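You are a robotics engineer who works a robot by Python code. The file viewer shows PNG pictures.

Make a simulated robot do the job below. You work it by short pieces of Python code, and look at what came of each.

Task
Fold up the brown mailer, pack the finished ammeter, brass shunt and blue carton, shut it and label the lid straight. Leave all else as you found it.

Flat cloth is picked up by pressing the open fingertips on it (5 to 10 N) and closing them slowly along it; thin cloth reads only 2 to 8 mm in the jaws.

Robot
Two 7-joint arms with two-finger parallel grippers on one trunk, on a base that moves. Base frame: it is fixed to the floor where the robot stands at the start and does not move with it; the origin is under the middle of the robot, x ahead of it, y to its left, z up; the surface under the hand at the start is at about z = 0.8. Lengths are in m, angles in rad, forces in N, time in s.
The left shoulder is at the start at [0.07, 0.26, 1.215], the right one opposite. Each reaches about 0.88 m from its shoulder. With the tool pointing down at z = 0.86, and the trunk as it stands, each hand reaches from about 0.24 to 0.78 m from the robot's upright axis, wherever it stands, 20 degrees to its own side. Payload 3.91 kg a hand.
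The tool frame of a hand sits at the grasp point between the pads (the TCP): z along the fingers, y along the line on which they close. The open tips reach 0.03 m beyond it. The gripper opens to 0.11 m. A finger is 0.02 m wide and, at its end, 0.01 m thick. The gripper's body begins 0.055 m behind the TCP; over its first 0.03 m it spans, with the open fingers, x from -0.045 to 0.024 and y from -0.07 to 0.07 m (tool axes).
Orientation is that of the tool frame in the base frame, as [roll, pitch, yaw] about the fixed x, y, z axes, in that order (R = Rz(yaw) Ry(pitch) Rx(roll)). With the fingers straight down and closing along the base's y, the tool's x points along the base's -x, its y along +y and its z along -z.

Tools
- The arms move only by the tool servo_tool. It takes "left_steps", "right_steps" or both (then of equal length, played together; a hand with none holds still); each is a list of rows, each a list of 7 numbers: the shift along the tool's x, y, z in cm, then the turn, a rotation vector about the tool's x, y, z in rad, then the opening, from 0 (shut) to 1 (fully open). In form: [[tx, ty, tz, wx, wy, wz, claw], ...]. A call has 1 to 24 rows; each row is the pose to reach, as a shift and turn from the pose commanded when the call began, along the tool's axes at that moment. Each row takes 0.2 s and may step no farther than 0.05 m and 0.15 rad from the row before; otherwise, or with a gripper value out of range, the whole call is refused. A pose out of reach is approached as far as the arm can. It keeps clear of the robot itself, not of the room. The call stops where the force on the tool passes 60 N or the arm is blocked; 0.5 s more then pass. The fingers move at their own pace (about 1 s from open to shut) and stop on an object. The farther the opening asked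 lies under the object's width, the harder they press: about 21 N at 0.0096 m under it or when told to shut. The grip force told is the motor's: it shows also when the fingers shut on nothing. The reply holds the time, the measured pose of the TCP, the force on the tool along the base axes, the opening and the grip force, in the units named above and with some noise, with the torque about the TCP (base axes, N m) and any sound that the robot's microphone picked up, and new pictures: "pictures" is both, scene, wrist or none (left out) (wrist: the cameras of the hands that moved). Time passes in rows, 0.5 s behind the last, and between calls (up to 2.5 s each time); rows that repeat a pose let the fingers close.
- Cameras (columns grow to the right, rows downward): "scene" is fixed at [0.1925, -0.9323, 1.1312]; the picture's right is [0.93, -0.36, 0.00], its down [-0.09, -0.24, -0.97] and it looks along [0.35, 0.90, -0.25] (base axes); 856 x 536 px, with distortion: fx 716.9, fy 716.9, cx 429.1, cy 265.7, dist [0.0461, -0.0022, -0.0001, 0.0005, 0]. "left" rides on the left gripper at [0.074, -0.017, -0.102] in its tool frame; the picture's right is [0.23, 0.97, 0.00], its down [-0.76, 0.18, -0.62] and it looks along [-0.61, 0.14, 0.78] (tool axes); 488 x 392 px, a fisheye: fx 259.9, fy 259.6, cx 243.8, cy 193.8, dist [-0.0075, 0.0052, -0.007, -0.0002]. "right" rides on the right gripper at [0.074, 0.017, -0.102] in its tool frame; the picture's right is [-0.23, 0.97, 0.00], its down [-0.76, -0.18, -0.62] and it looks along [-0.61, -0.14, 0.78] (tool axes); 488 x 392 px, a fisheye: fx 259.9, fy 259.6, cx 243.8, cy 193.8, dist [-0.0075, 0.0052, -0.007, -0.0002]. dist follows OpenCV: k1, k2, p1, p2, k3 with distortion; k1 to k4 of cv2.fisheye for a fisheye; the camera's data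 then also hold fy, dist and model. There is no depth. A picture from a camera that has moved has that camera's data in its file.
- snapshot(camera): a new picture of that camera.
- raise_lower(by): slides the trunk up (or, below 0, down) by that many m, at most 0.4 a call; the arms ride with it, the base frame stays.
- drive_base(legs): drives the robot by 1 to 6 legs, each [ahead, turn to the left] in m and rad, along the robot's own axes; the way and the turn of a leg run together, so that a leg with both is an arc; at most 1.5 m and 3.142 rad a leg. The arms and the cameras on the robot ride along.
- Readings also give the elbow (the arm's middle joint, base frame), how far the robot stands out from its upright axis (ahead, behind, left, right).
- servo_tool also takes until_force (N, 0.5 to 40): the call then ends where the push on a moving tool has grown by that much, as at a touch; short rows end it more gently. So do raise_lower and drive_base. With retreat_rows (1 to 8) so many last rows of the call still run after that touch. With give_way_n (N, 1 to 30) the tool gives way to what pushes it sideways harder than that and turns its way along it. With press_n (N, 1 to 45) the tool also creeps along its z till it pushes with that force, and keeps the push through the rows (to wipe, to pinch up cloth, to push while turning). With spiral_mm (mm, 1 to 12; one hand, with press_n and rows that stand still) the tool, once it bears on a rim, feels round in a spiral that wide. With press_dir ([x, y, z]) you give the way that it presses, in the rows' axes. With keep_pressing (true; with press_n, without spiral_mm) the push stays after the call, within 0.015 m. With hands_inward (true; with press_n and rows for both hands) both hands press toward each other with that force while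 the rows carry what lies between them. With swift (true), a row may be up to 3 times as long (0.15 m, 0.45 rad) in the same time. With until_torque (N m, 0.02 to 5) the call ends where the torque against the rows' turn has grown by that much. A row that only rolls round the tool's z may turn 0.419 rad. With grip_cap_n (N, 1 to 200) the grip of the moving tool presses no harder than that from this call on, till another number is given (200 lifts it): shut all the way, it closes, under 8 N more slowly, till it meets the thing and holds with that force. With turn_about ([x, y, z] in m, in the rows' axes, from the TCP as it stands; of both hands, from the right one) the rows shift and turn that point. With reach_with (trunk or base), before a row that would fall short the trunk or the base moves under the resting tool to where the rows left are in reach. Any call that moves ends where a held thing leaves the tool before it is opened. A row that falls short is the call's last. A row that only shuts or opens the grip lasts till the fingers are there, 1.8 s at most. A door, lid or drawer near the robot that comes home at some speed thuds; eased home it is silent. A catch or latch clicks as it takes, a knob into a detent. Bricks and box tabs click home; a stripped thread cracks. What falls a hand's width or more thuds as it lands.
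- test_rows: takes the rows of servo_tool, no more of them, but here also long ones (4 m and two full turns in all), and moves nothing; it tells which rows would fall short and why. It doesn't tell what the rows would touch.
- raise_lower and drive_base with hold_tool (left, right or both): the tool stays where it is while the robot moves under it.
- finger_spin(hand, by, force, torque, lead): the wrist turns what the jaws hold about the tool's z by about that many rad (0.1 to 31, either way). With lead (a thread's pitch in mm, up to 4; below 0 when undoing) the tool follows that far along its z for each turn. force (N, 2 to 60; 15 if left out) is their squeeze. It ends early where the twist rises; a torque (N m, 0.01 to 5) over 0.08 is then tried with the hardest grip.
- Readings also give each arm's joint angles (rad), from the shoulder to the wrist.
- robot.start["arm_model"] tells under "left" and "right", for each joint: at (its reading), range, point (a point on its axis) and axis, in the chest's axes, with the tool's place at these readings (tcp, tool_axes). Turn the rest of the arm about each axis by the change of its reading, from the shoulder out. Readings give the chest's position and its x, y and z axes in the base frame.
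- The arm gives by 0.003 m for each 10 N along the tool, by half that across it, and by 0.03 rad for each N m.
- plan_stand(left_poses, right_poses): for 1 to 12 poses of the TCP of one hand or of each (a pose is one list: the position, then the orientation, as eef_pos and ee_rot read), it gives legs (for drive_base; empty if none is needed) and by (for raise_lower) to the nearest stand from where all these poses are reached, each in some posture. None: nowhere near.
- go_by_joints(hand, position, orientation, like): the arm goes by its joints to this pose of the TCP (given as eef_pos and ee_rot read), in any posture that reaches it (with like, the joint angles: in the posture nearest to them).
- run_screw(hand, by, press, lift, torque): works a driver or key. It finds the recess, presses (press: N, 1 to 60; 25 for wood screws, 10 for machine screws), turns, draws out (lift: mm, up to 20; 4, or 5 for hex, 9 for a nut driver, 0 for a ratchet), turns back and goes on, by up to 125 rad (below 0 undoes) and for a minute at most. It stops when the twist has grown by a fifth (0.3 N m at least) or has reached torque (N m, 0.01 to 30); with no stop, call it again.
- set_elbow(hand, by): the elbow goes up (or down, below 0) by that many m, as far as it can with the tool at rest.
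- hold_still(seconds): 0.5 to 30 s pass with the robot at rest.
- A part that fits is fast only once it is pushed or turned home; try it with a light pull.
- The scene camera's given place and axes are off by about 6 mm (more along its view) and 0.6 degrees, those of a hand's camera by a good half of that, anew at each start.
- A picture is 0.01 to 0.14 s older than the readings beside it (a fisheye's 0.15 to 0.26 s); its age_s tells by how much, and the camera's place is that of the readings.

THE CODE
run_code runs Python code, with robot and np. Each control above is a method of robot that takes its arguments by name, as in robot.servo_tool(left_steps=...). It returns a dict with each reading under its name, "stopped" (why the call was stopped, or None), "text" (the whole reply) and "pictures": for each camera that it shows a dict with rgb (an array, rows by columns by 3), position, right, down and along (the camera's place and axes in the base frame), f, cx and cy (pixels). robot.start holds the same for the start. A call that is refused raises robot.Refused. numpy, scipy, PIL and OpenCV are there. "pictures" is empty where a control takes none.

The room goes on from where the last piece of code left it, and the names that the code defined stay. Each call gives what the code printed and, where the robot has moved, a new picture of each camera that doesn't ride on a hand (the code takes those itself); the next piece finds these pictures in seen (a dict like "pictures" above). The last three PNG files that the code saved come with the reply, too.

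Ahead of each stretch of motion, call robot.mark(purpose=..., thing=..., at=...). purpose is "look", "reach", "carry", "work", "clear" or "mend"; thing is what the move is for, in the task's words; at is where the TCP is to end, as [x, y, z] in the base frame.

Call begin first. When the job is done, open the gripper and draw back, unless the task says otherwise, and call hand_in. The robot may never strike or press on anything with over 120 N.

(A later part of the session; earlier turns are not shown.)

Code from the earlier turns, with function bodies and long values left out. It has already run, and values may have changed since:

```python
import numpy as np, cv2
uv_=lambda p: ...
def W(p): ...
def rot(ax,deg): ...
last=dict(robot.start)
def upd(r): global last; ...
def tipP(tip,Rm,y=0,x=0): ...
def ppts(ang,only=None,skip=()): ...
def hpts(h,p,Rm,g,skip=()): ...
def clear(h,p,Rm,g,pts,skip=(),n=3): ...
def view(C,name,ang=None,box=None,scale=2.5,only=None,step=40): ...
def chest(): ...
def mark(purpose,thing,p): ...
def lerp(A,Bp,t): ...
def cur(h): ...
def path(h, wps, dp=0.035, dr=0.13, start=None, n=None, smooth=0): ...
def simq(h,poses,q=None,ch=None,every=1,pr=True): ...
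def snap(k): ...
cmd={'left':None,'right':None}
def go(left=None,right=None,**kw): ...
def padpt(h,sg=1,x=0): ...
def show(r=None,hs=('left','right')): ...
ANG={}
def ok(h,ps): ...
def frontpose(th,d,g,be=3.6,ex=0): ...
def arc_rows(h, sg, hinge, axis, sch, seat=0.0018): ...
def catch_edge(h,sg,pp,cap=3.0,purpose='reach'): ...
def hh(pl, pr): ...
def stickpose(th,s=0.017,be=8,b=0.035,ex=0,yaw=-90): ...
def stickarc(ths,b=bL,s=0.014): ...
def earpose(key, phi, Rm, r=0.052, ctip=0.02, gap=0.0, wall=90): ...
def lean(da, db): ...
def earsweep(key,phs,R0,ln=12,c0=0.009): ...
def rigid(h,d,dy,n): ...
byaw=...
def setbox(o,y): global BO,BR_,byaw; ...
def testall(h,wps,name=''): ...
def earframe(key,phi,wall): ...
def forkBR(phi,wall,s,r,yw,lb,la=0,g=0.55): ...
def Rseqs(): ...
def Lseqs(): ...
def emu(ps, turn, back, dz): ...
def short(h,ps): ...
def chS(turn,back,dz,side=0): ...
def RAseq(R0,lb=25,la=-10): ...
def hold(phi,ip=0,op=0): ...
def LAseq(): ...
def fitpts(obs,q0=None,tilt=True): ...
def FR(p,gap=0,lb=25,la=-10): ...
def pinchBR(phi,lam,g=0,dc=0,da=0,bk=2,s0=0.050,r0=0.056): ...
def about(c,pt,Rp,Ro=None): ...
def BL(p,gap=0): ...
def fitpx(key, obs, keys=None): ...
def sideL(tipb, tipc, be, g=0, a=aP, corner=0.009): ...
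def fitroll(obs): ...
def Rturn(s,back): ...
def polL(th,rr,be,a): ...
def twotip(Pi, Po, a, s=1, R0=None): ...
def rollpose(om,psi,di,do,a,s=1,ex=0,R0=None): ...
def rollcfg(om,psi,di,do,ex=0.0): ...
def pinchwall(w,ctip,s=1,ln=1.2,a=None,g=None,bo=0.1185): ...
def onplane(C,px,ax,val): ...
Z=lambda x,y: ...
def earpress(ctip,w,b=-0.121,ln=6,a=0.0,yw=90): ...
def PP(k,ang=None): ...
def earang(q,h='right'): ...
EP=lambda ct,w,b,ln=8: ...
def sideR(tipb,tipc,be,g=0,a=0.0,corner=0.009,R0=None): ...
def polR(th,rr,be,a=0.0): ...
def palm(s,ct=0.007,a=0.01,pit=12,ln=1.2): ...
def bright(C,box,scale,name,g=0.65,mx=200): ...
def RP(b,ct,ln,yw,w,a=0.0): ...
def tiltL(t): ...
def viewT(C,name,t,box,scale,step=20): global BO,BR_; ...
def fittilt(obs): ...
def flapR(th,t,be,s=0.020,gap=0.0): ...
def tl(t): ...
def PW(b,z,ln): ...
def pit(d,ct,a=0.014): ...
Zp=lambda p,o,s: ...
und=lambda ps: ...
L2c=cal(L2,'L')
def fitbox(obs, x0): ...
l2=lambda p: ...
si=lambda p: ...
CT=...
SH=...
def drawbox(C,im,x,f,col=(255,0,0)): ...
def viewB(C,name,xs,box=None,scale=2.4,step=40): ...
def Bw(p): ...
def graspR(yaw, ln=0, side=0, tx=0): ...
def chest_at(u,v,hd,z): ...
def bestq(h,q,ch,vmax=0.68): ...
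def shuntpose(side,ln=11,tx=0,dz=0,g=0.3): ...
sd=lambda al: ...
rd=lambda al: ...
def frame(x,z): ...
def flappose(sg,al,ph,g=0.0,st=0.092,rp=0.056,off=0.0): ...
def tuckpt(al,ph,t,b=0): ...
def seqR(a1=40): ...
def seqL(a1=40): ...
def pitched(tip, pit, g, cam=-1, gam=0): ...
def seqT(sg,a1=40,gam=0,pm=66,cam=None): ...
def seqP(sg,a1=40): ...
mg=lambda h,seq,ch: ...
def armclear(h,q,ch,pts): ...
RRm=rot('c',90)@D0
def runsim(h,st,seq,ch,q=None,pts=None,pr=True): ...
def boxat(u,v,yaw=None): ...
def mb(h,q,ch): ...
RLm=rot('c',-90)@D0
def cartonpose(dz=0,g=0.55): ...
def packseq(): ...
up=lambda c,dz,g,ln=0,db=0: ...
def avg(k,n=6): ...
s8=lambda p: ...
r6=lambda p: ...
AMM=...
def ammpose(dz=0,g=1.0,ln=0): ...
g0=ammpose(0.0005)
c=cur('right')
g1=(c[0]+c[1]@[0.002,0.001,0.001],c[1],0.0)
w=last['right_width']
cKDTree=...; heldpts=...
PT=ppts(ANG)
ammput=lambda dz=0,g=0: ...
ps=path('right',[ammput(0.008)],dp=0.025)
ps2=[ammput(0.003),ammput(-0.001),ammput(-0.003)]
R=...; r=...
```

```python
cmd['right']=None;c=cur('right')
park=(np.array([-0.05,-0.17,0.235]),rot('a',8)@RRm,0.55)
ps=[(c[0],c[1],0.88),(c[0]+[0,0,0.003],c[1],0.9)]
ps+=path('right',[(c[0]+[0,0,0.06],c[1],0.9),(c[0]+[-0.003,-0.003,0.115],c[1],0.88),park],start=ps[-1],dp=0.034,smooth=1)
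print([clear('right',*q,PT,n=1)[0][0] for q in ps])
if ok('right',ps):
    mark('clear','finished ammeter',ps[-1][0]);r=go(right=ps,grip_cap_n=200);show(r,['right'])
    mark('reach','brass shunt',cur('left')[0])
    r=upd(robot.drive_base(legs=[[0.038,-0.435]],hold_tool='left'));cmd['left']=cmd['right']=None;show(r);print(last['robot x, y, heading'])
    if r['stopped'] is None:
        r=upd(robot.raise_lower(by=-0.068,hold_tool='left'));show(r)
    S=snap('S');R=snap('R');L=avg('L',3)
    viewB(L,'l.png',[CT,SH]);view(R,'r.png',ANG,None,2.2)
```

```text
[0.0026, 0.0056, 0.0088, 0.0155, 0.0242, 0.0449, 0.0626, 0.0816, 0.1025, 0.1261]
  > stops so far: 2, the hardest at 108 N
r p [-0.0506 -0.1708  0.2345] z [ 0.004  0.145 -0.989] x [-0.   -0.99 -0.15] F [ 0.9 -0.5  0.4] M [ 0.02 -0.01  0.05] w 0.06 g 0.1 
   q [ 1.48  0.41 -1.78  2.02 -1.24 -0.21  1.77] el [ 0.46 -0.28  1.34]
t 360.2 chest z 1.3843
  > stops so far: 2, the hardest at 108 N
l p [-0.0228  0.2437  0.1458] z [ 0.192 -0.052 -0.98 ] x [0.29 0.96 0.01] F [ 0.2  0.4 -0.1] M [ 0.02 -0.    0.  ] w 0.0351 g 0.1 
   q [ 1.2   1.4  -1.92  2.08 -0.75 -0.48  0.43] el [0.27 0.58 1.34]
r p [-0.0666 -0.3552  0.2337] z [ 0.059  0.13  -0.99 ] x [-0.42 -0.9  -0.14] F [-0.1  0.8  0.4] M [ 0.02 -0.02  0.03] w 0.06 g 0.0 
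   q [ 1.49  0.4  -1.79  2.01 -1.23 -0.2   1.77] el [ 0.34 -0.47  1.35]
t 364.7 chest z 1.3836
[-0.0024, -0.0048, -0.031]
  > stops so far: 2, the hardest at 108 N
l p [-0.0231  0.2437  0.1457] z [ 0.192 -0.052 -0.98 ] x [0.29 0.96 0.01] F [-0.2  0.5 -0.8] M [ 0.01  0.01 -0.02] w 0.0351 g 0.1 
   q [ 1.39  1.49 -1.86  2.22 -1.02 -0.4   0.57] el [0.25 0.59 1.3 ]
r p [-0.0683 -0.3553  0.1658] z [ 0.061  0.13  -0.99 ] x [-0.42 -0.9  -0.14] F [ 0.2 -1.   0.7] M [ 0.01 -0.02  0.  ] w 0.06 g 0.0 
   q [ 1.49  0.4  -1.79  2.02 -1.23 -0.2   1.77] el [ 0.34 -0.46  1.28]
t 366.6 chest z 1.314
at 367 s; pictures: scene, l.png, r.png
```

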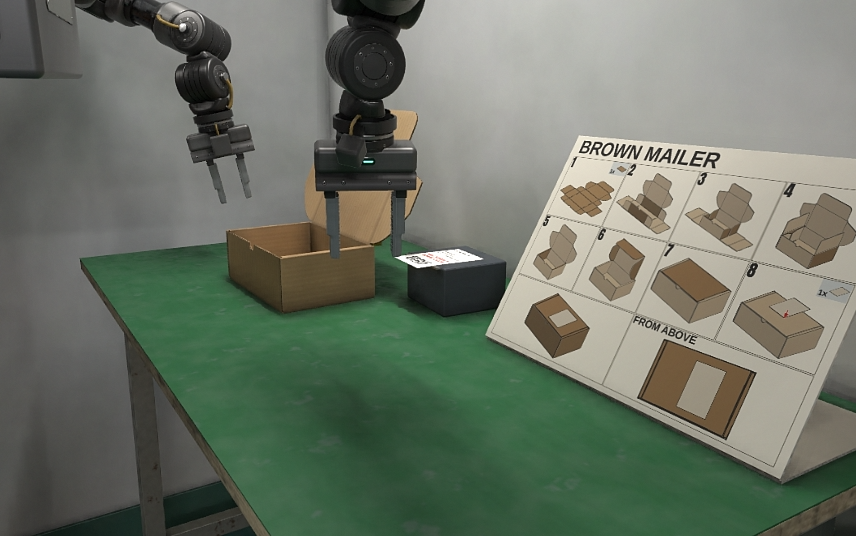

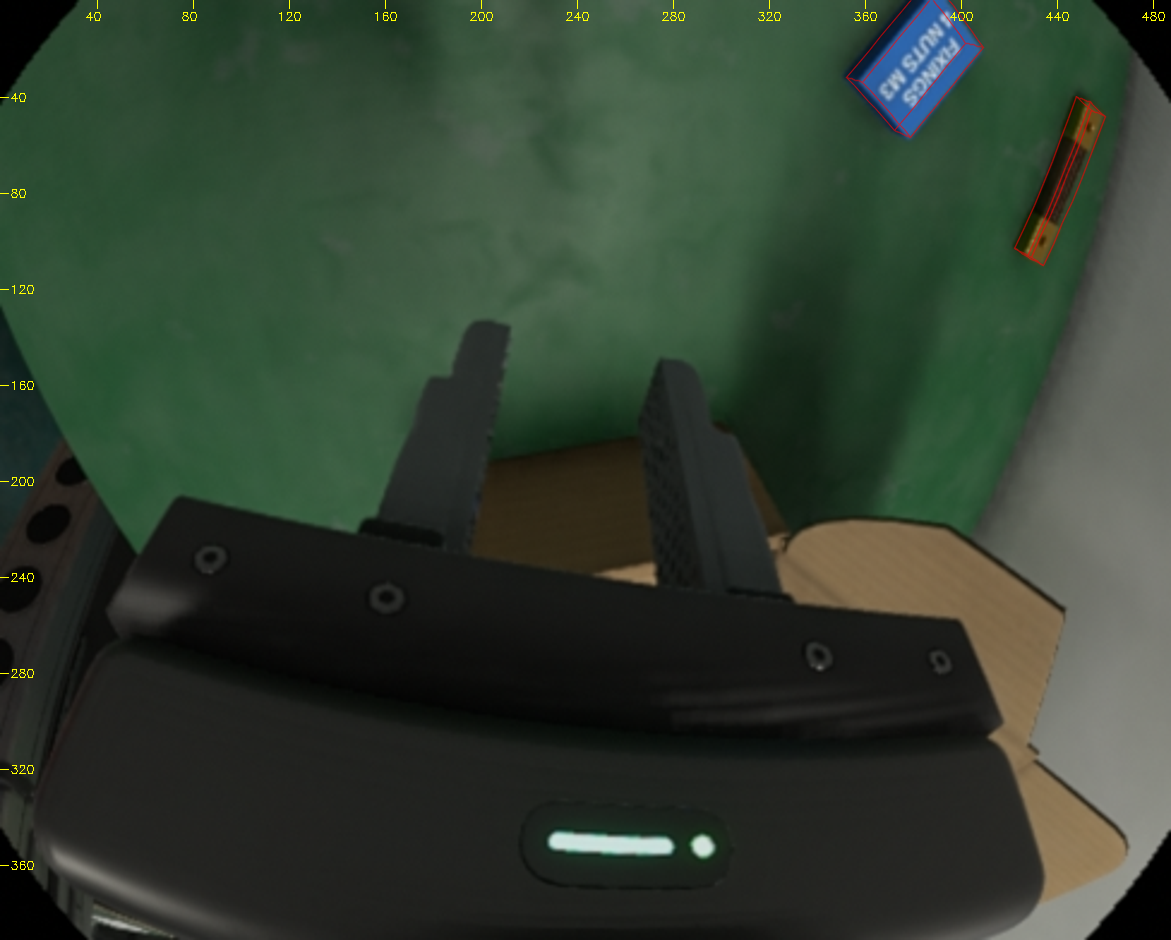

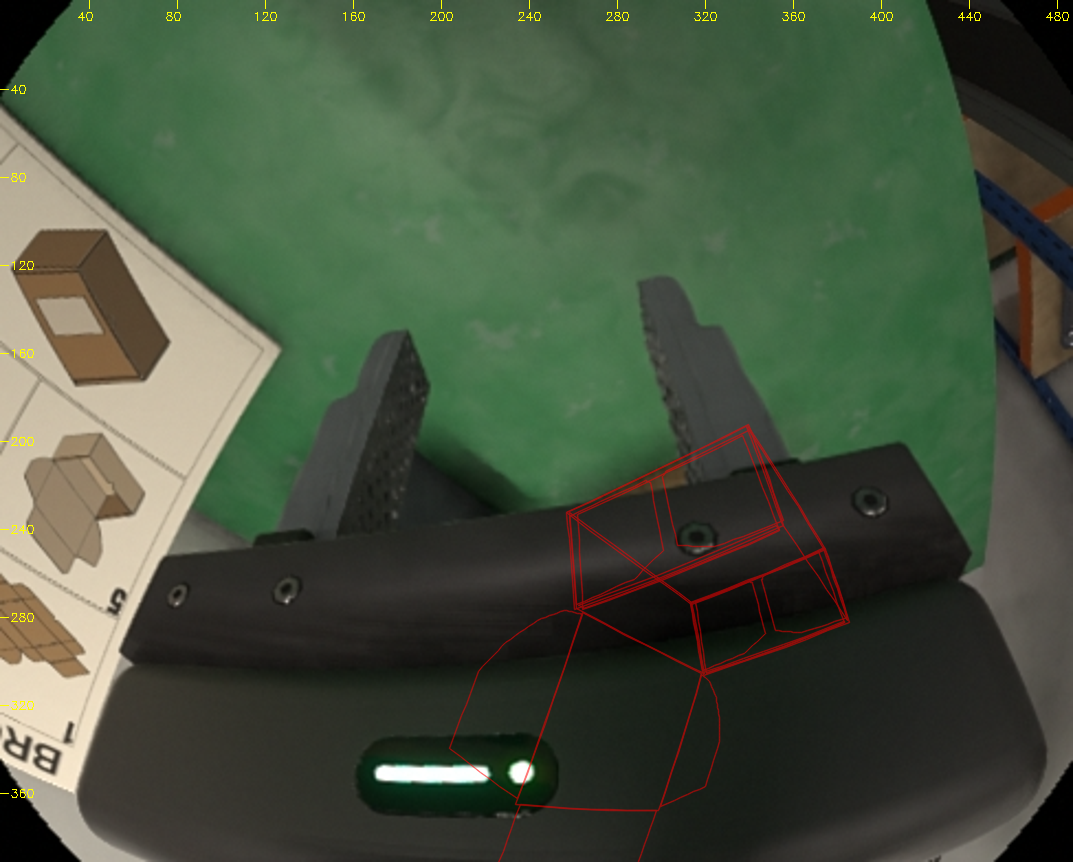

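```python
def shuntpose(side=1,ln=11,tx=0,dz=0,g=0.33,back=0.0,along=-0.005,ct=0.0065):
    Rm=graspR(SH[2]-np.pi/2,ln,side,tx);p=tipP(Bw([SH[0]+along*np.cos(SH[2]),SH[1]+along*np.sin(SH[2]),0.8+ct+dz]),Rm);return (p-back*Rm[:,2],Rm,g)
q0=shuntpose();P=hpts('left',*q0);print('max u',max(uv_(W(p))[0] for p in P),'min c',P[:,2].min())
hov=shuntpose(back=0.035)
ps=path('left',[(np.array([0.10,0.272,0.135]),q0[1],0.33),shuntpose(back=0.085),hov],dp=0.036,smooth=1)
qs=simq('left',ps+[q0],every=4);print([clear('left',*q,PT,n=1)[0][0] for q in ps],min(armclear('left',q,chest(),PT) for q in qs))
if ok('left',ps+[shuntpose(dz=-0.004)]):
    mark('reach','brass shunt',q0[0]);r=go(left=ps+[ps[-1]]*2);show(r,['left'])
    S=snap('S');L=avg('L',4);viewB(L,'l.png',[CT,SH]);viewB(L,'l2.png',[CT,SH],(170,40,330,230),5,10)
```

```text
max u 0.7783 min c 0.0011287267801502188
   3 e0.000 [ 1.43  1.28 -1.82  1.72 -1.01 -0.16  0.35] el [0.31 0.55 1.29]
   7 e0.000 [ 1.41  0.94 -1.85  1.04 -0.98  0.1   0.11] el [0.41 0.47 1.27]
   10 e0.000 [ 1.21  0.57 -2.05  0.31 -0.79  0.5   0.03] el [0.45 0.35 1.18]
[0.0697, 0.0501, 0.0465, 0.0396, 0.0467, 0.0552, 0.0648, 0.0824, 0.1011, 0.0938] (0.074, 'wr2')
  > stops so far: 2, the hardest at 108 N
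l p [0.2698 0.2643 0.0695] z [ 0.183 -0.055 -0.982] x [0.29 0.96 0.  ] F [0.9 0.  0. ] M [-0.   -0.01  0.03] w 0.0363 g 0.1 
   q [ 1.29  0.73 -1.87  0.62 -0.9   0.26 -0.02] el [0.44 0.41 1.22]
t 369.3 chest z 1.3166
at 369 s; pictures: scene, l.png, l2.png
```

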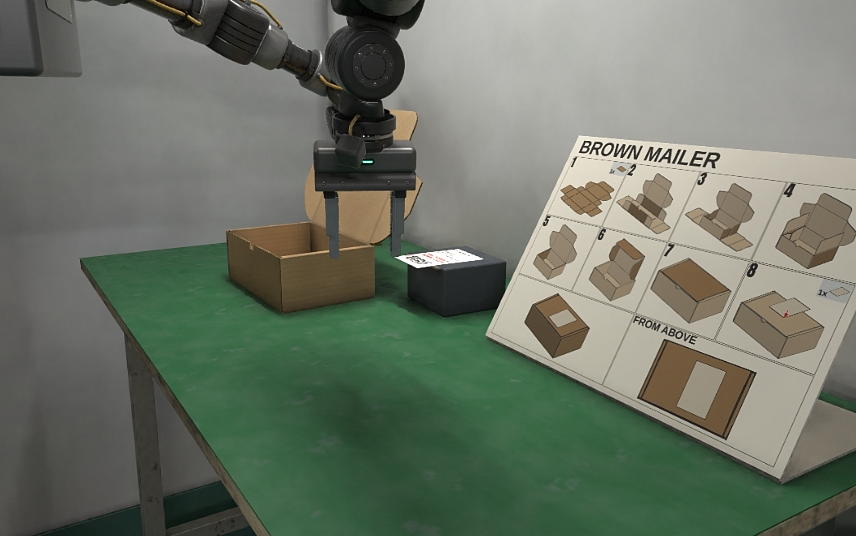

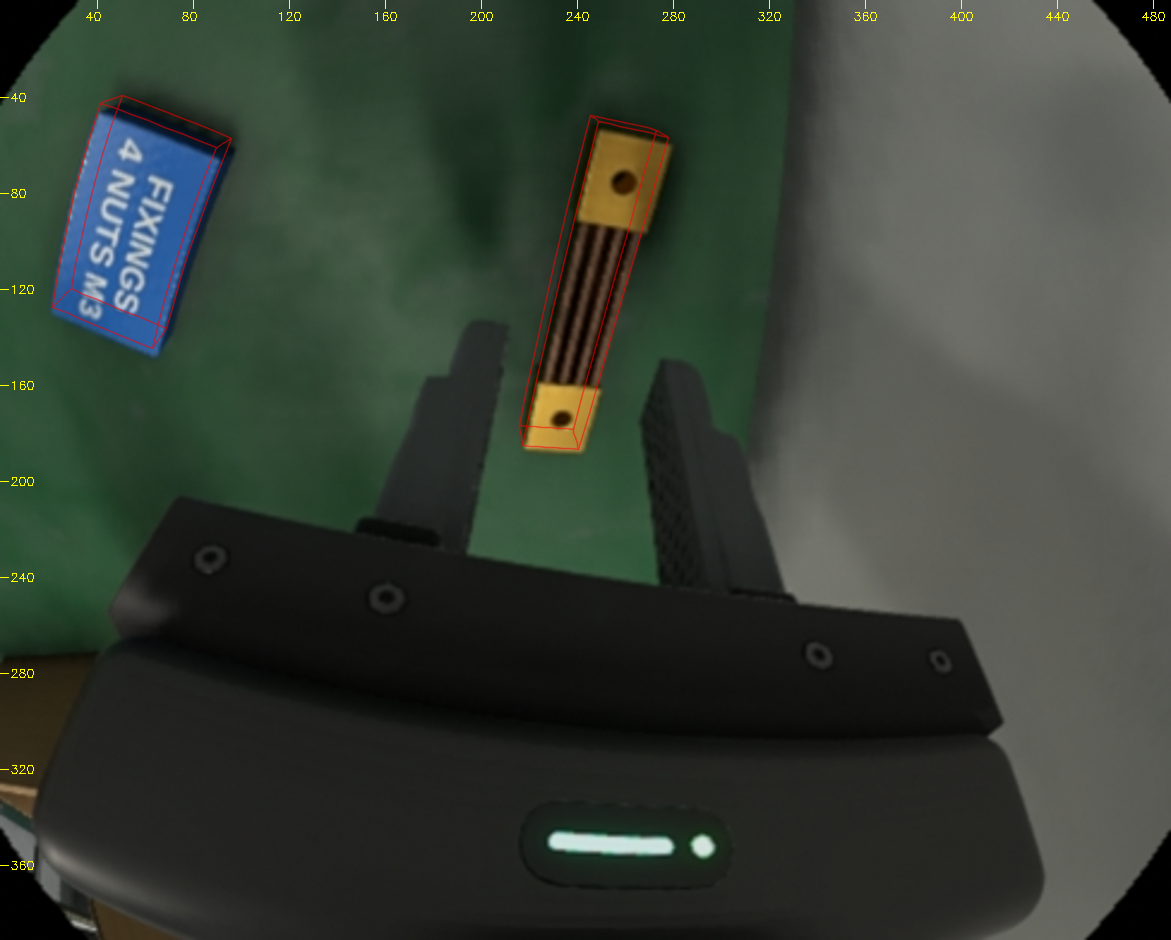

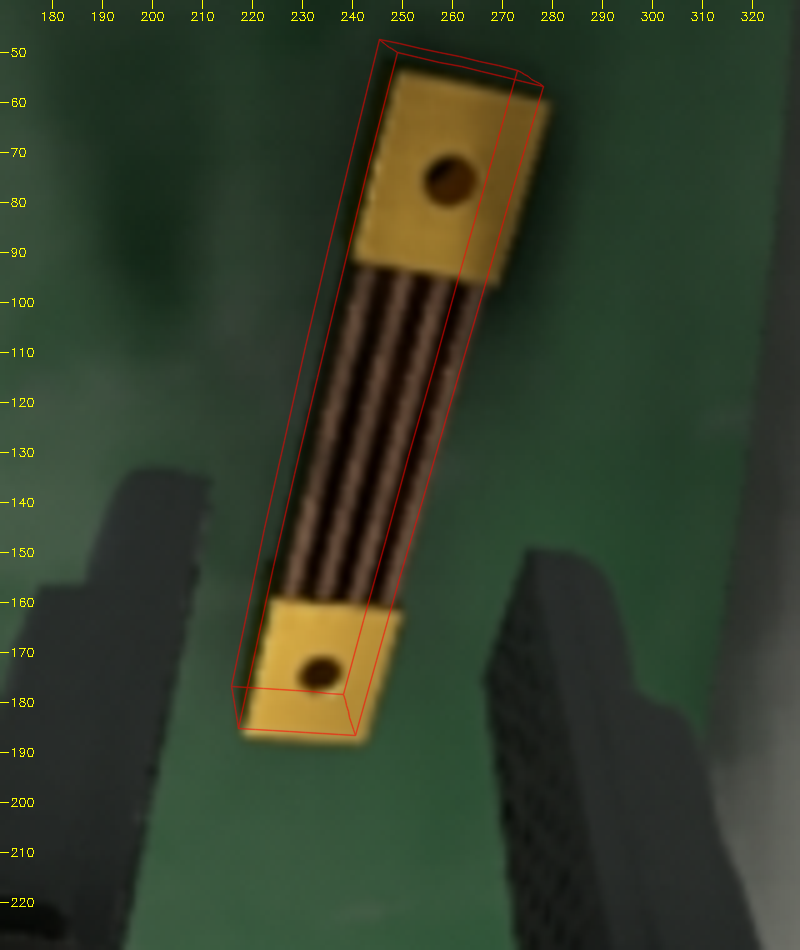

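```python
l5=lambda p:Zp(p,(170,40),5);l24=lambda p:Zp(p,(0,0),2.4)
SH=fitbox([(L,(1,1,1),l5((398,69))),(L,(1,-1,1),l5((551,101))),(L,(-1,1,1),l5((242,738))),(L,(-1,-1,1),l5((367,744))),(L,(1,1,0),l5((381,55))),
  (L2c,(-1,1,1),l2((587,416))),(L2c,(-1,-1,1),l2((568,445))),(L2c,(1,-1,1),l2((737,524))),(L2c,(1,1,1),l2((756,501)))],SH)
CT=fitbox([(L,(1,1,1),l24((100,112))),(L,(1,-1,1),l24((221,155))),(L,(-1,-1,1),l24((157,357))),(L,(-1,1,1),l24((52,314))),(L,(1,-1,0),l24((236,148))),
  (L2c,(-1,-1,1),l2((777,243))),(L2c,(-1,1,1),l2((851,199))),(L2c,(1,1,1),l2((918,311))),(L2c,(1,-1,1),l2((850,354)))],CT)
cmd['left']=None
SP=lambda **k:shuntpose(ln=10.5,along=-0.002,**k)
ps=[SP(back=0.02,g=0.31),SP(back=0.009,g=0.30)];ps2=[SP(back=0.004,g=0.29),SP(ct=0.0055,g=0.28),SP(ct=0.0035,g=0.28),SP(ct=0.002,g=0.28)]
if ok('left',ps+ps2):
    mark('reach','brass shunt',SP()[0]);r=go(left=ps,until_force=6);show(r,['left'])
    if r['stopped'] is None:
        r=go(left=ps2,until_force=2.5);show(r,['left']);print(padpt('left',1),padpt('left',-1))
        L=avg('L',3);viewB(L,'l2.png',[SH],(170,60,330,240),5,10)
```

```text
[0.641  0.5438 1.4924 0.1025 0.0196 0.0124] yaw 85.5 uv [0.723 0.428 0.8  ] res [ 0.1 -0.3 -0.2  0.2 -0.1 -0.5 -0.9 -0.2 -0.5 -0.7 -0.8  1.  -0.5  0.8
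 -1.3  0.1 -0.3 -0. ]
[0.5094 0.5669 1.1132 0.0634 0.0386 0.0137] yaw 63.8 uv [0.597 0.473 0.8  ] res [-0.5 -1.  -1.   0.8 -0.7 -0.3 -0.1 -0.4 -0.3 -1.  -1.   1.3 -0.7 -0.9
 -1.5  0.4 -1.6  0.3]
  > stops so far: 2, the hardest at 108 N
l p [0.2769 0.2647 0.0444] z [ 0.177 -0.048 -0.983] x [0.28 0.96 0.  ] F [ 0.5  0.3 -0.1] M [-0.02 -0.03  0.  ] w 0.0337 g 0.0 
   q [ 1.22  0.58 -2.    0.34 -0.84  0.46 -0.01] el [0.45 0.36 1.19]
t 370.7 chest z 1.3166
  > stops so far: 2, the hardest at 108 N
  > stopped in row 4 (left hand): the force on the tool changed by as much as was asked; the commanded pose now lies on the row's line, as far along as the tool got
l p [0.2799 0.2635 0.0341] z [ 0.176 -0.049 -0.983] x [0.28 0.96 0.  ] F [ 0.  -0.9  0.5] M [-0.01  0.01  0.02] w 0.031 g 0.0 
   q [ 1.21  0.55 -2.14  0.3  -0.74  0.57  0.11] el [0.45 0.35 1.18]
t 372.3 chest z 1.3151
[0.3004 0.2576 0.0076] [0.27   0.2664 0.0017]
at 372 s; pictures: scene, l2.png
```

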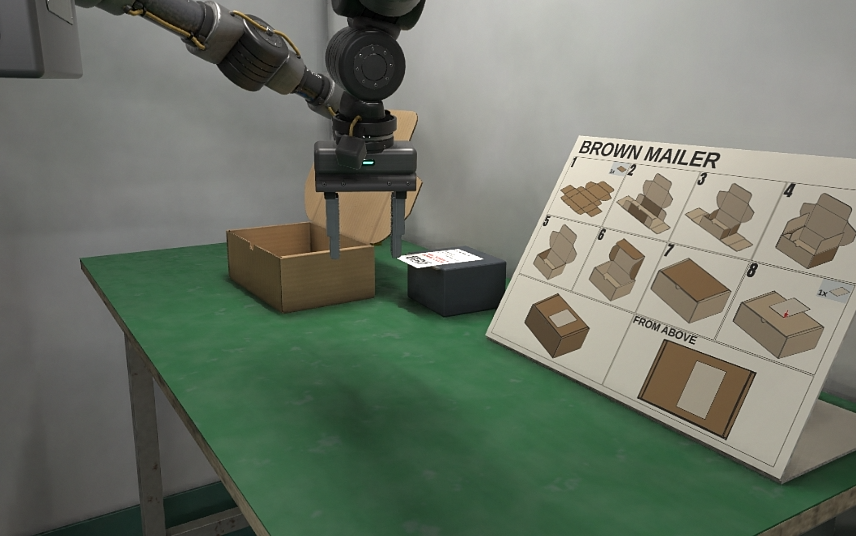

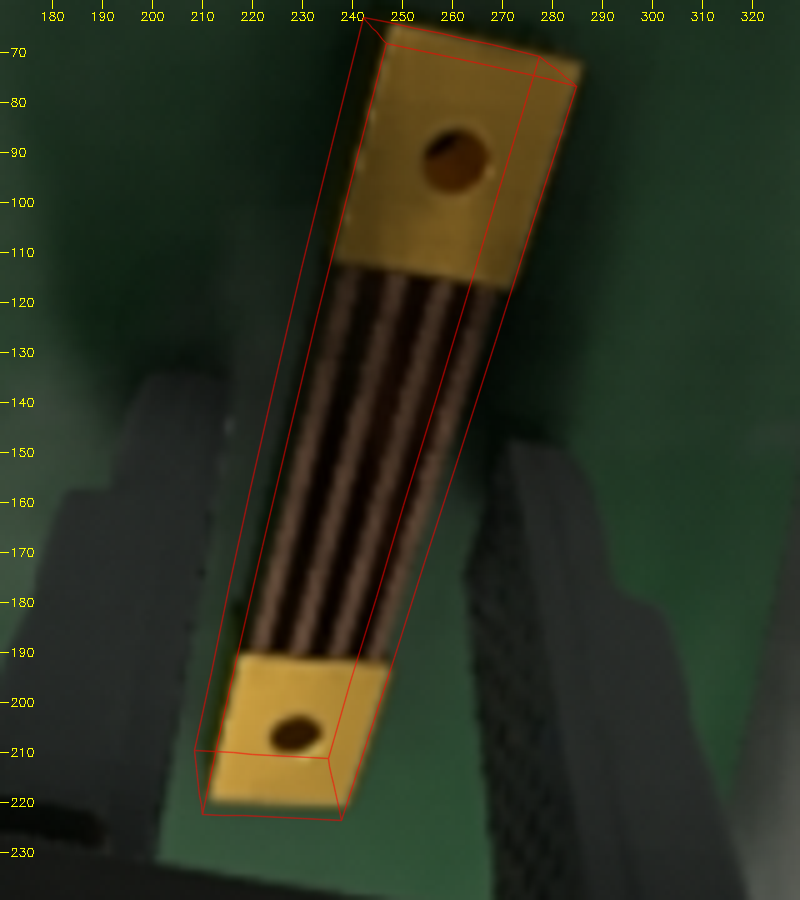

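```python
cmd['left']=None;c=cur('left');g1=(c[0]+[0,0,-0.001],c[1],0)
mark('reach','brass shunt',g1[0]);r=go(left=[(c[0],c[1],0.17),g1,g1]);show(r,['left'])
if 0.012<last['left_width']<0.024:
    ps=[(g1[0]-c[1][:,2]*z,c[1],0) for z in(0.005,0.016,0.034,0.05)]
    mark('carry','brass shunt',np.array([0.03,0.04,0.037]));r=go(left=ps+[ps[-1]]*2);show(r,['left'])
    L=avg('L',4);S=snap('S');viewB(L,'l2.png',[],(170,50,330,240),5,10);view(L,'l.png',None,None,2.2)
```

```text
> stops so far: 2, the hardest at 108 N
l p [0.2799 0.2643 0.0348] z [ 0.176 -0.049 -0.983] x [0.28 0.96 0.  ] F [ 0.4 -0.2  3.7] M [-0.05  0.08 -0.02] w 0.0172 g 21.2 
   q [ 1.21  0.54 -2.17  0.28 -0.72  0.59  0.12] el [0.45 0.34 1.17]
t 373.2 chest z 1.3153
  > stops so far: 2, the hardest at 108 N
l p [0.2706 0.2657 0.0827] z [ 0.175 -0.05  -0.983] x [0.28 0.96 0.  ] F [-0.4 -0.6 -1.9] M [-0.03  0.06  0.03] w 0.0167 g 20.6 
   q [ 1.31  0.74 -1.82  0.64 -0.96  0.23 -0.04] el [0.44 0.41 1.23]
t 374.6 chest z 1.3148
at 375 s; pictures: scene, l2.png, l.png
```

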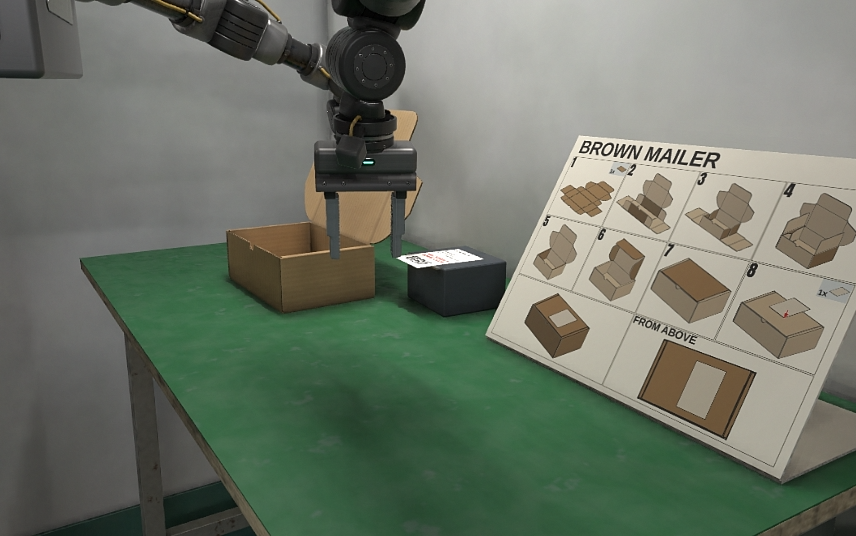

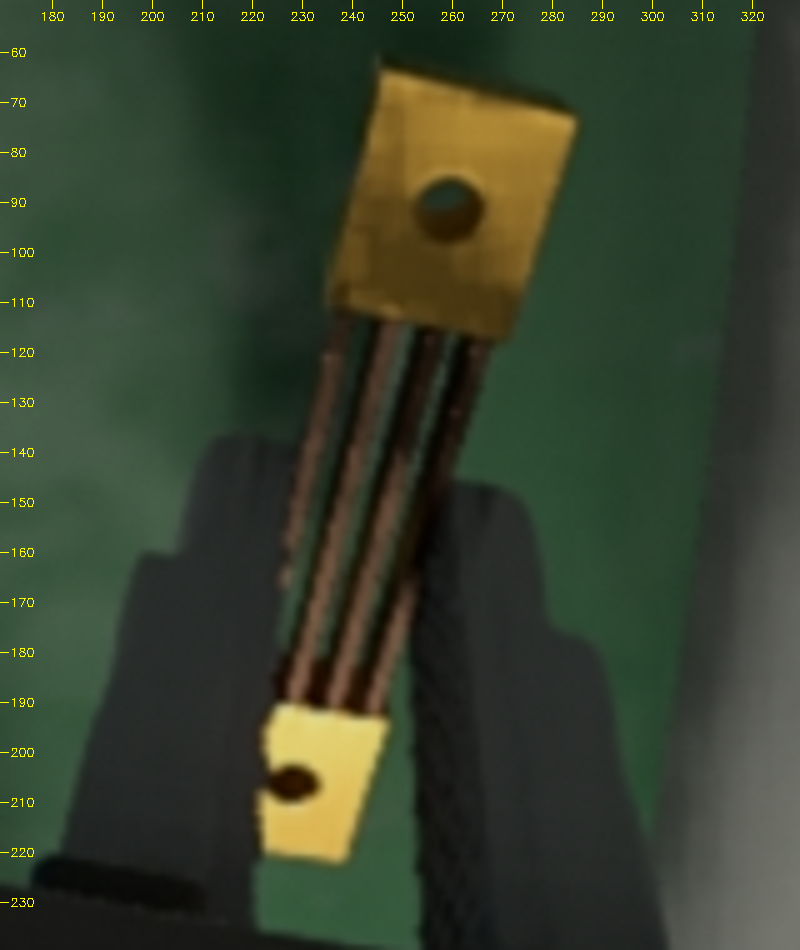

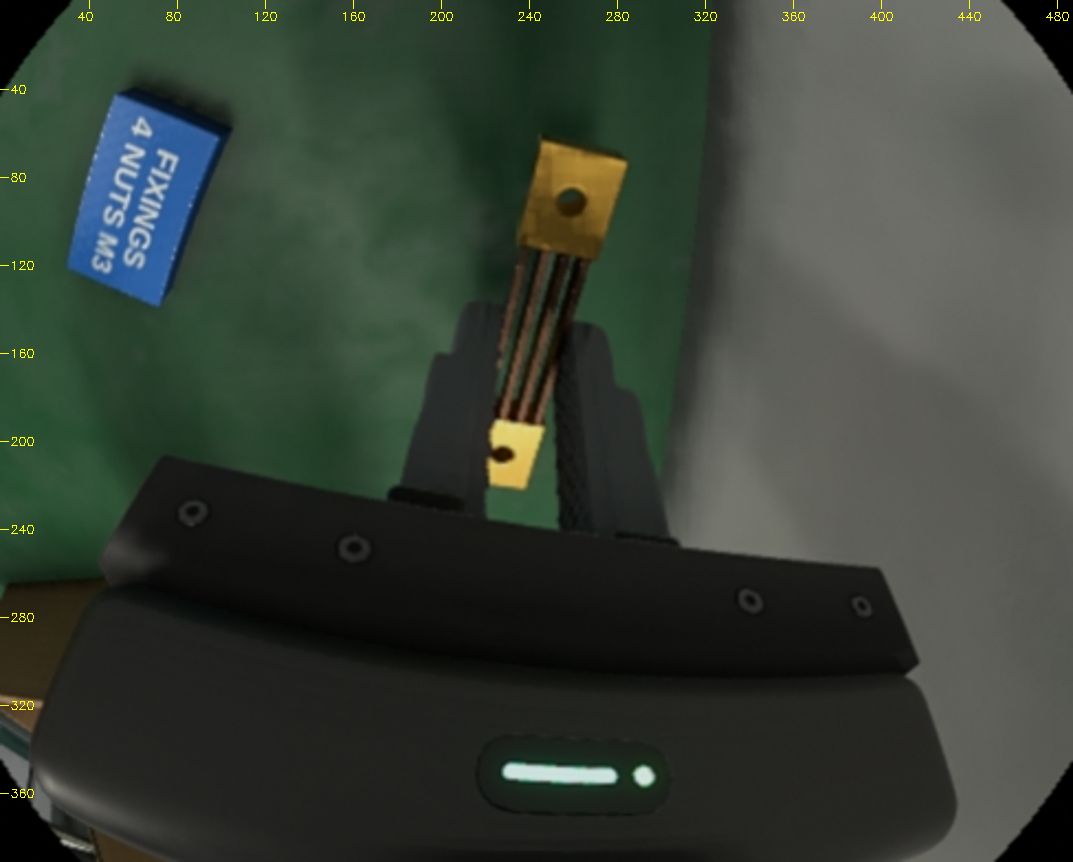

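```python
shput=lambda dz=0,g=0:(tipP([-0.041,0.037,0.008+dz],RLm),RLm,g)
c=cur('left')
w=[(np.array([0.19,0.275,0.125]),c[1],0),(np.array([0.0,0.262,0.142]),lerp(c,shput(),0.5)[1],0),(shput(0.102)[0]+[0.005,0.06,0],RLm,0),shput(0.098)]
ps=path('left',w,dp=0.036,smooth=1)
tr=cKDTree(np.vstack(list(PT.values())))
print(len(ps),[round(float(min(tr.query(heldpts(q,(-.049,.055),(-.01,.01),.023,.035))[0].min(),clear('left',*q,PT,n=1)[0][0])),3) for q in ps],clear('left',*shput(0,0.23),PT,n=3))
qs=simq('left',ps+[shput()],every=4);print(min(armclear('left',q,chest(),PT) for q in qs),hh(ps[-1],cur('right')))
if ok('left',ps+[shput()]):
    mark('carry','brass shunt',shput()[0]);r=go(left=ps+[ps[-1]]*2);show(r,['left'])
    L=avg('L',3);S=snap('S');view(L,'l.png',ANG,None,2.2);view(S,'s.png',ANG,(180,80,500,360),3.5,step=20)
```

```text
14 [0.085, 0.07, 0.058, 0.048, 0.04, 0.05, 0.049, 0.051, 0.049, 0.023, 0.02, 0.02, 0.018, 0.024] [(0.005, 'tip+', 'base'), (0.005, 'tip-', 'base'), (0.0064, 'fin-', 'front')]
   3 e0.000 [ 1.34  1.2  -1.69  1.54 -1.08 -0.12  0.31] el [0.34 0.54 1.27]
   7 e0.000 [ 1.32  1.35 -1.7   2.06 -1.19 -0.28  0.78] el [0.29 0.57 1.28]
   11 e0.000 [ 1.37  0.99 -1.78  2.27 -1.35 -0.33  1.47] el [0.4  0.48 1.26]
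   14 e0.000 [ 1.17  0.74 -1.86  2.02 -1.18 -0.5   1.46] el [0.43 0.41 1.19]
(0.049, 'wr2') (0.3024, 'R:aux', 'L:aux')
  > stops so far: 2, the hardest at 108 N
l p [-0.0426  0.039   0.1371] z [-0.003 -0.006 -1.   ] x [ 0.    1.   -0.01] F [-0.7 -0.5 -1.6] M [-0.02 -0.02  0.01] w 0.0167 g 20.8 
   q [ 1.52  0.74 -2.    2.28 -1.22 -0.33  1.72] el [0.45 0.41 1.28]
t 378.2 chest z 1.3134
at 378 s; pictures: scene, l.png, s.png
```

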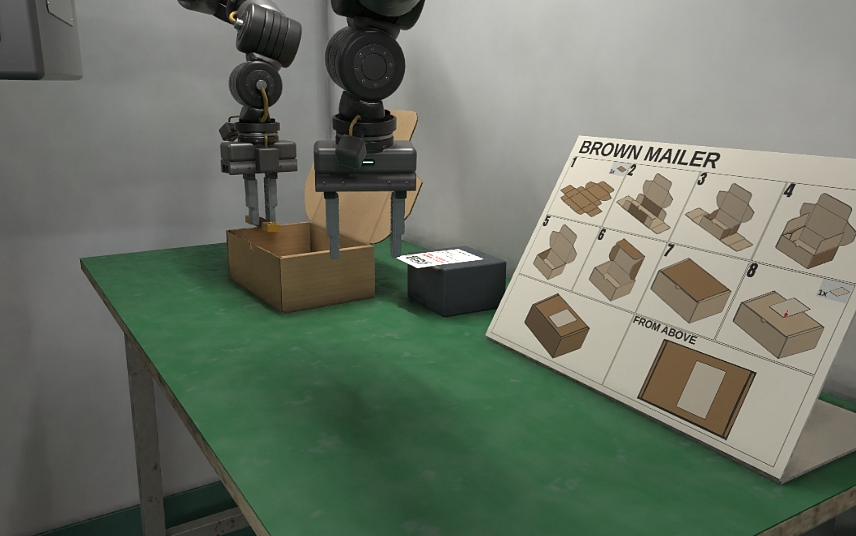

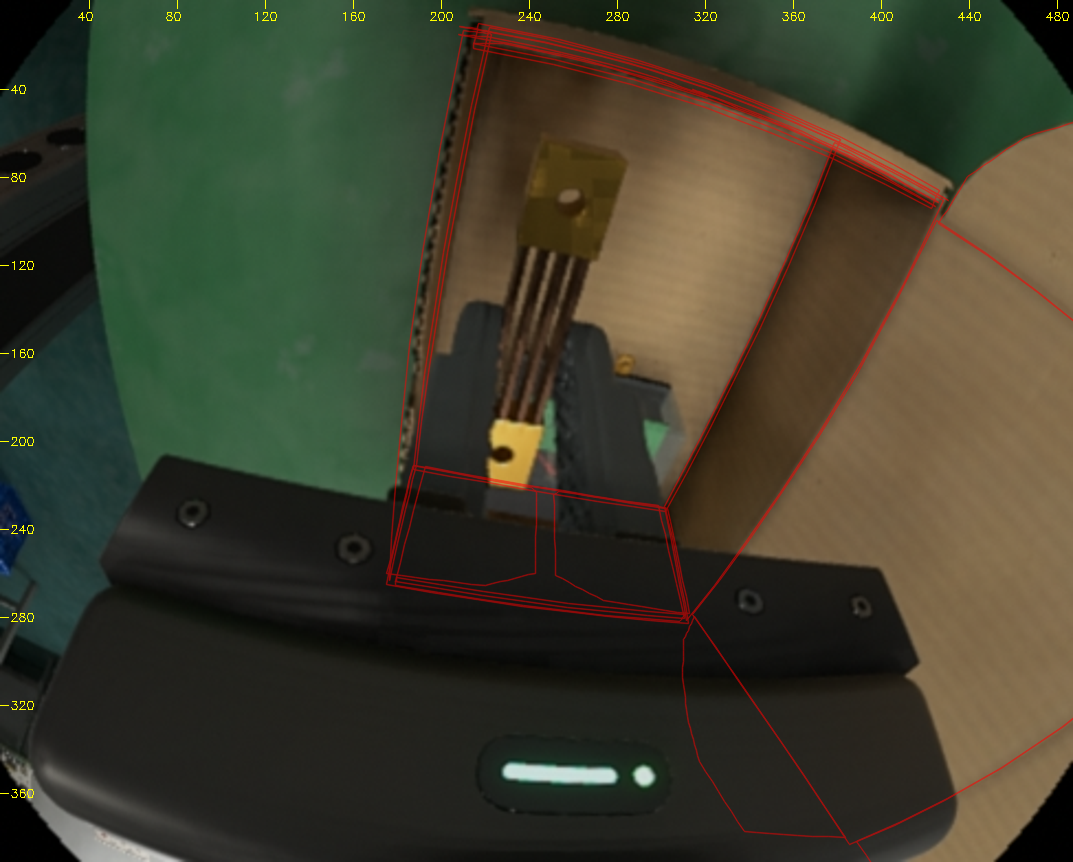

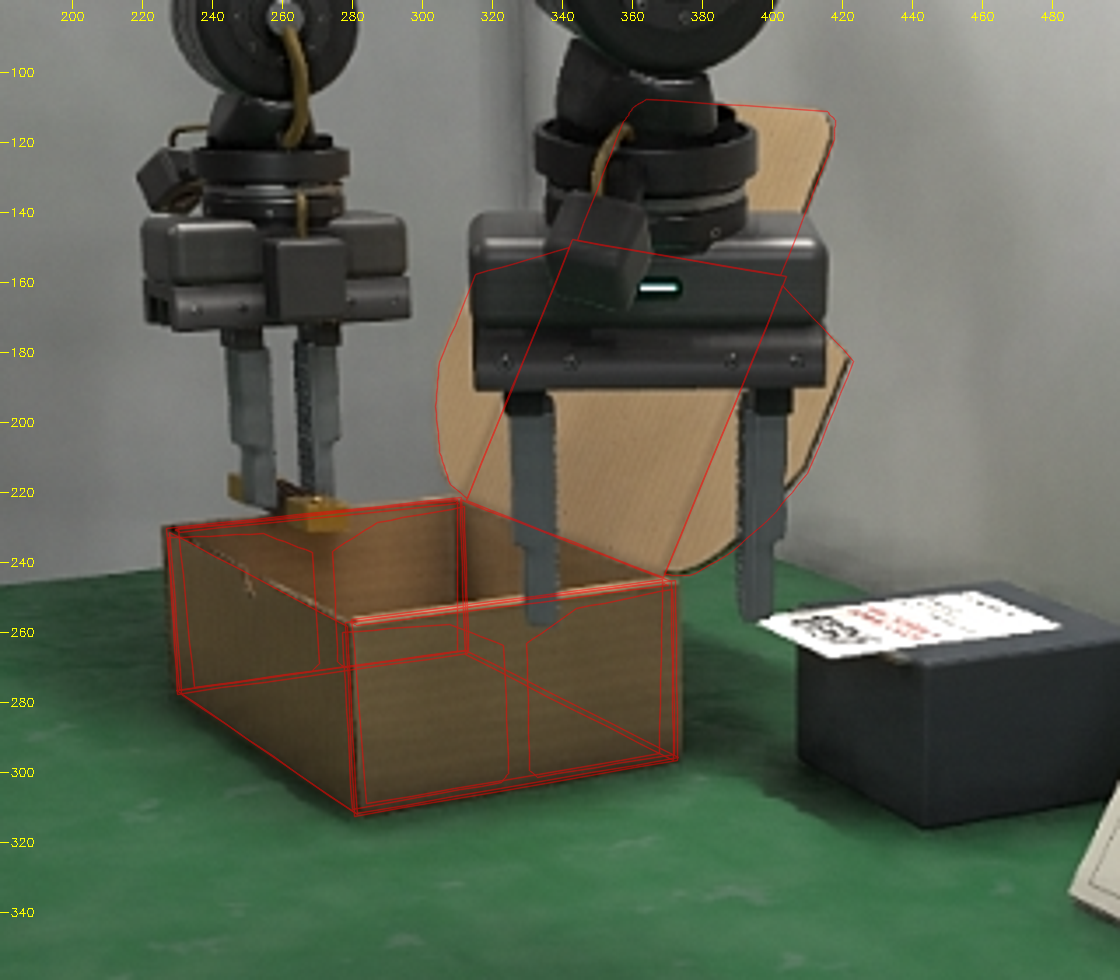

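```python
shput=lambda dz=0,g=0:(tipP([-0.040,0.039,0.008+dz],RLm),RLm,g)
ps=path('left',[shput(0.008)],dp=0.025);ps2=[shput(0.003),shput(-0.001),shput(-0.004)]
def cartonpose(dz=0,g=0.56):
    Rm=graspR(CT[2]-np.pi/2,0,1);return (tipP(Bw([CT[0],CT[1],0.802+dz]),Rm),Rm,g)
if ok('left',ps+ps2):
    mark('carry','brass shunt',shput()[0]);r=go(left=ps);show(r,['left'])
    if r['stopped'] is None:
        r=go(left=ps2,until_force=4);show(r,['left'])
        L=avg('L',2);view(L,'l0.png',ANG,None,2.0)
        cmd['left']=None;c=cur('left')
        ps=[(c[0],c[1],0.22),(c[0]+[0,0,0.004],c[1],0.24)]
        hv=cartonpose(0.04)
        ps+=path('left',[(c[0]+[0.002,0,0.06],c[1],0.25),(c[0]+[0.005,0.01,0.105],c[1],0.3),(np.array([0.0,0.25,0.14]),lerp(c,hv,0.6)[1],0.5),(hv[0]+[-0.03,0,0.03],hv[1],0.56),hv],start=ps[-1],dp=0.036,smooth=1)
        print(len(ps),[clear('left',*q,PT,n=1)[0][0] for q in ps])
        if c[0][2]<0.042 and ok('left',ps):
            mark('reach','blue carton',cartonpose()[0]);r=go(left=ps+[ps[-1]]*2);show(r,['left'])
            L=avg('L',3);viewB(L,'l.png',[CT])
```

```text
> stops so far: 2, the hardest at 108 N
l p [-0.0413  0.04    0.0462] z [ 0.003  0.004 -1.   ] x [0.01 1.   0.  ] F [-0.1 -0.9 -0.7] M [-0.01  0.03  0.  ] w 0.0167 g 21.4 
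   q [ 1.29  0.72 -2.02  2.05 -1.09 -0.47  1.5 ] el [0.44 0.4  1.22]
t 379.4 chest z 1.3135
  > stops so far: 2, the hardest at 108 N
  > stopped in row 3 (left hand): the force on the tool changed by as much as was asked; the commanded pose now lies on the row's line, as far along as the tool got
l p [-0.0399  0.0395  0.0384] z [-0.004 -0.004 -1.   ] x [-0.  1. -0.] F [-0.5 -0.2 -0.6] M [ 0.01  0.02 -0.01] w 0.0167 g 20.6 
   q [ 1.28  0.71 -2.03  2.02 -1.05 -0.47  1.48] el [0.44 0.4  1.22]
t 380.6 chest z 1.3164
16 [0.0053, 0.0069, 0.0081, 0.0147, 0.026, 0.025, 0.0253, 0.0349, 0.0522, 0.0455, 0.0401, 0.0409, 0.0499, 0.0669, 0.0798, 0.0898]
  > stops so far: 2, the hardest at 108 N
l p [0.1589 0.3143 0.0732] z [ 0.001 -0.    -1.   ] x [0.62 0.78 0.  ] F [-0.9  0.3 -0.4] M [-0.   -0.01  0.01] w 0.0613 g 0.0 
   q [ 1.4   0.99 -2.06  1.11 -0.96  0.18 -0.23] el [0.4  0.48 1.26]
t 384.8 chest z 1.3176
at 385 s; pictures: scene, l0.png, l.png
```

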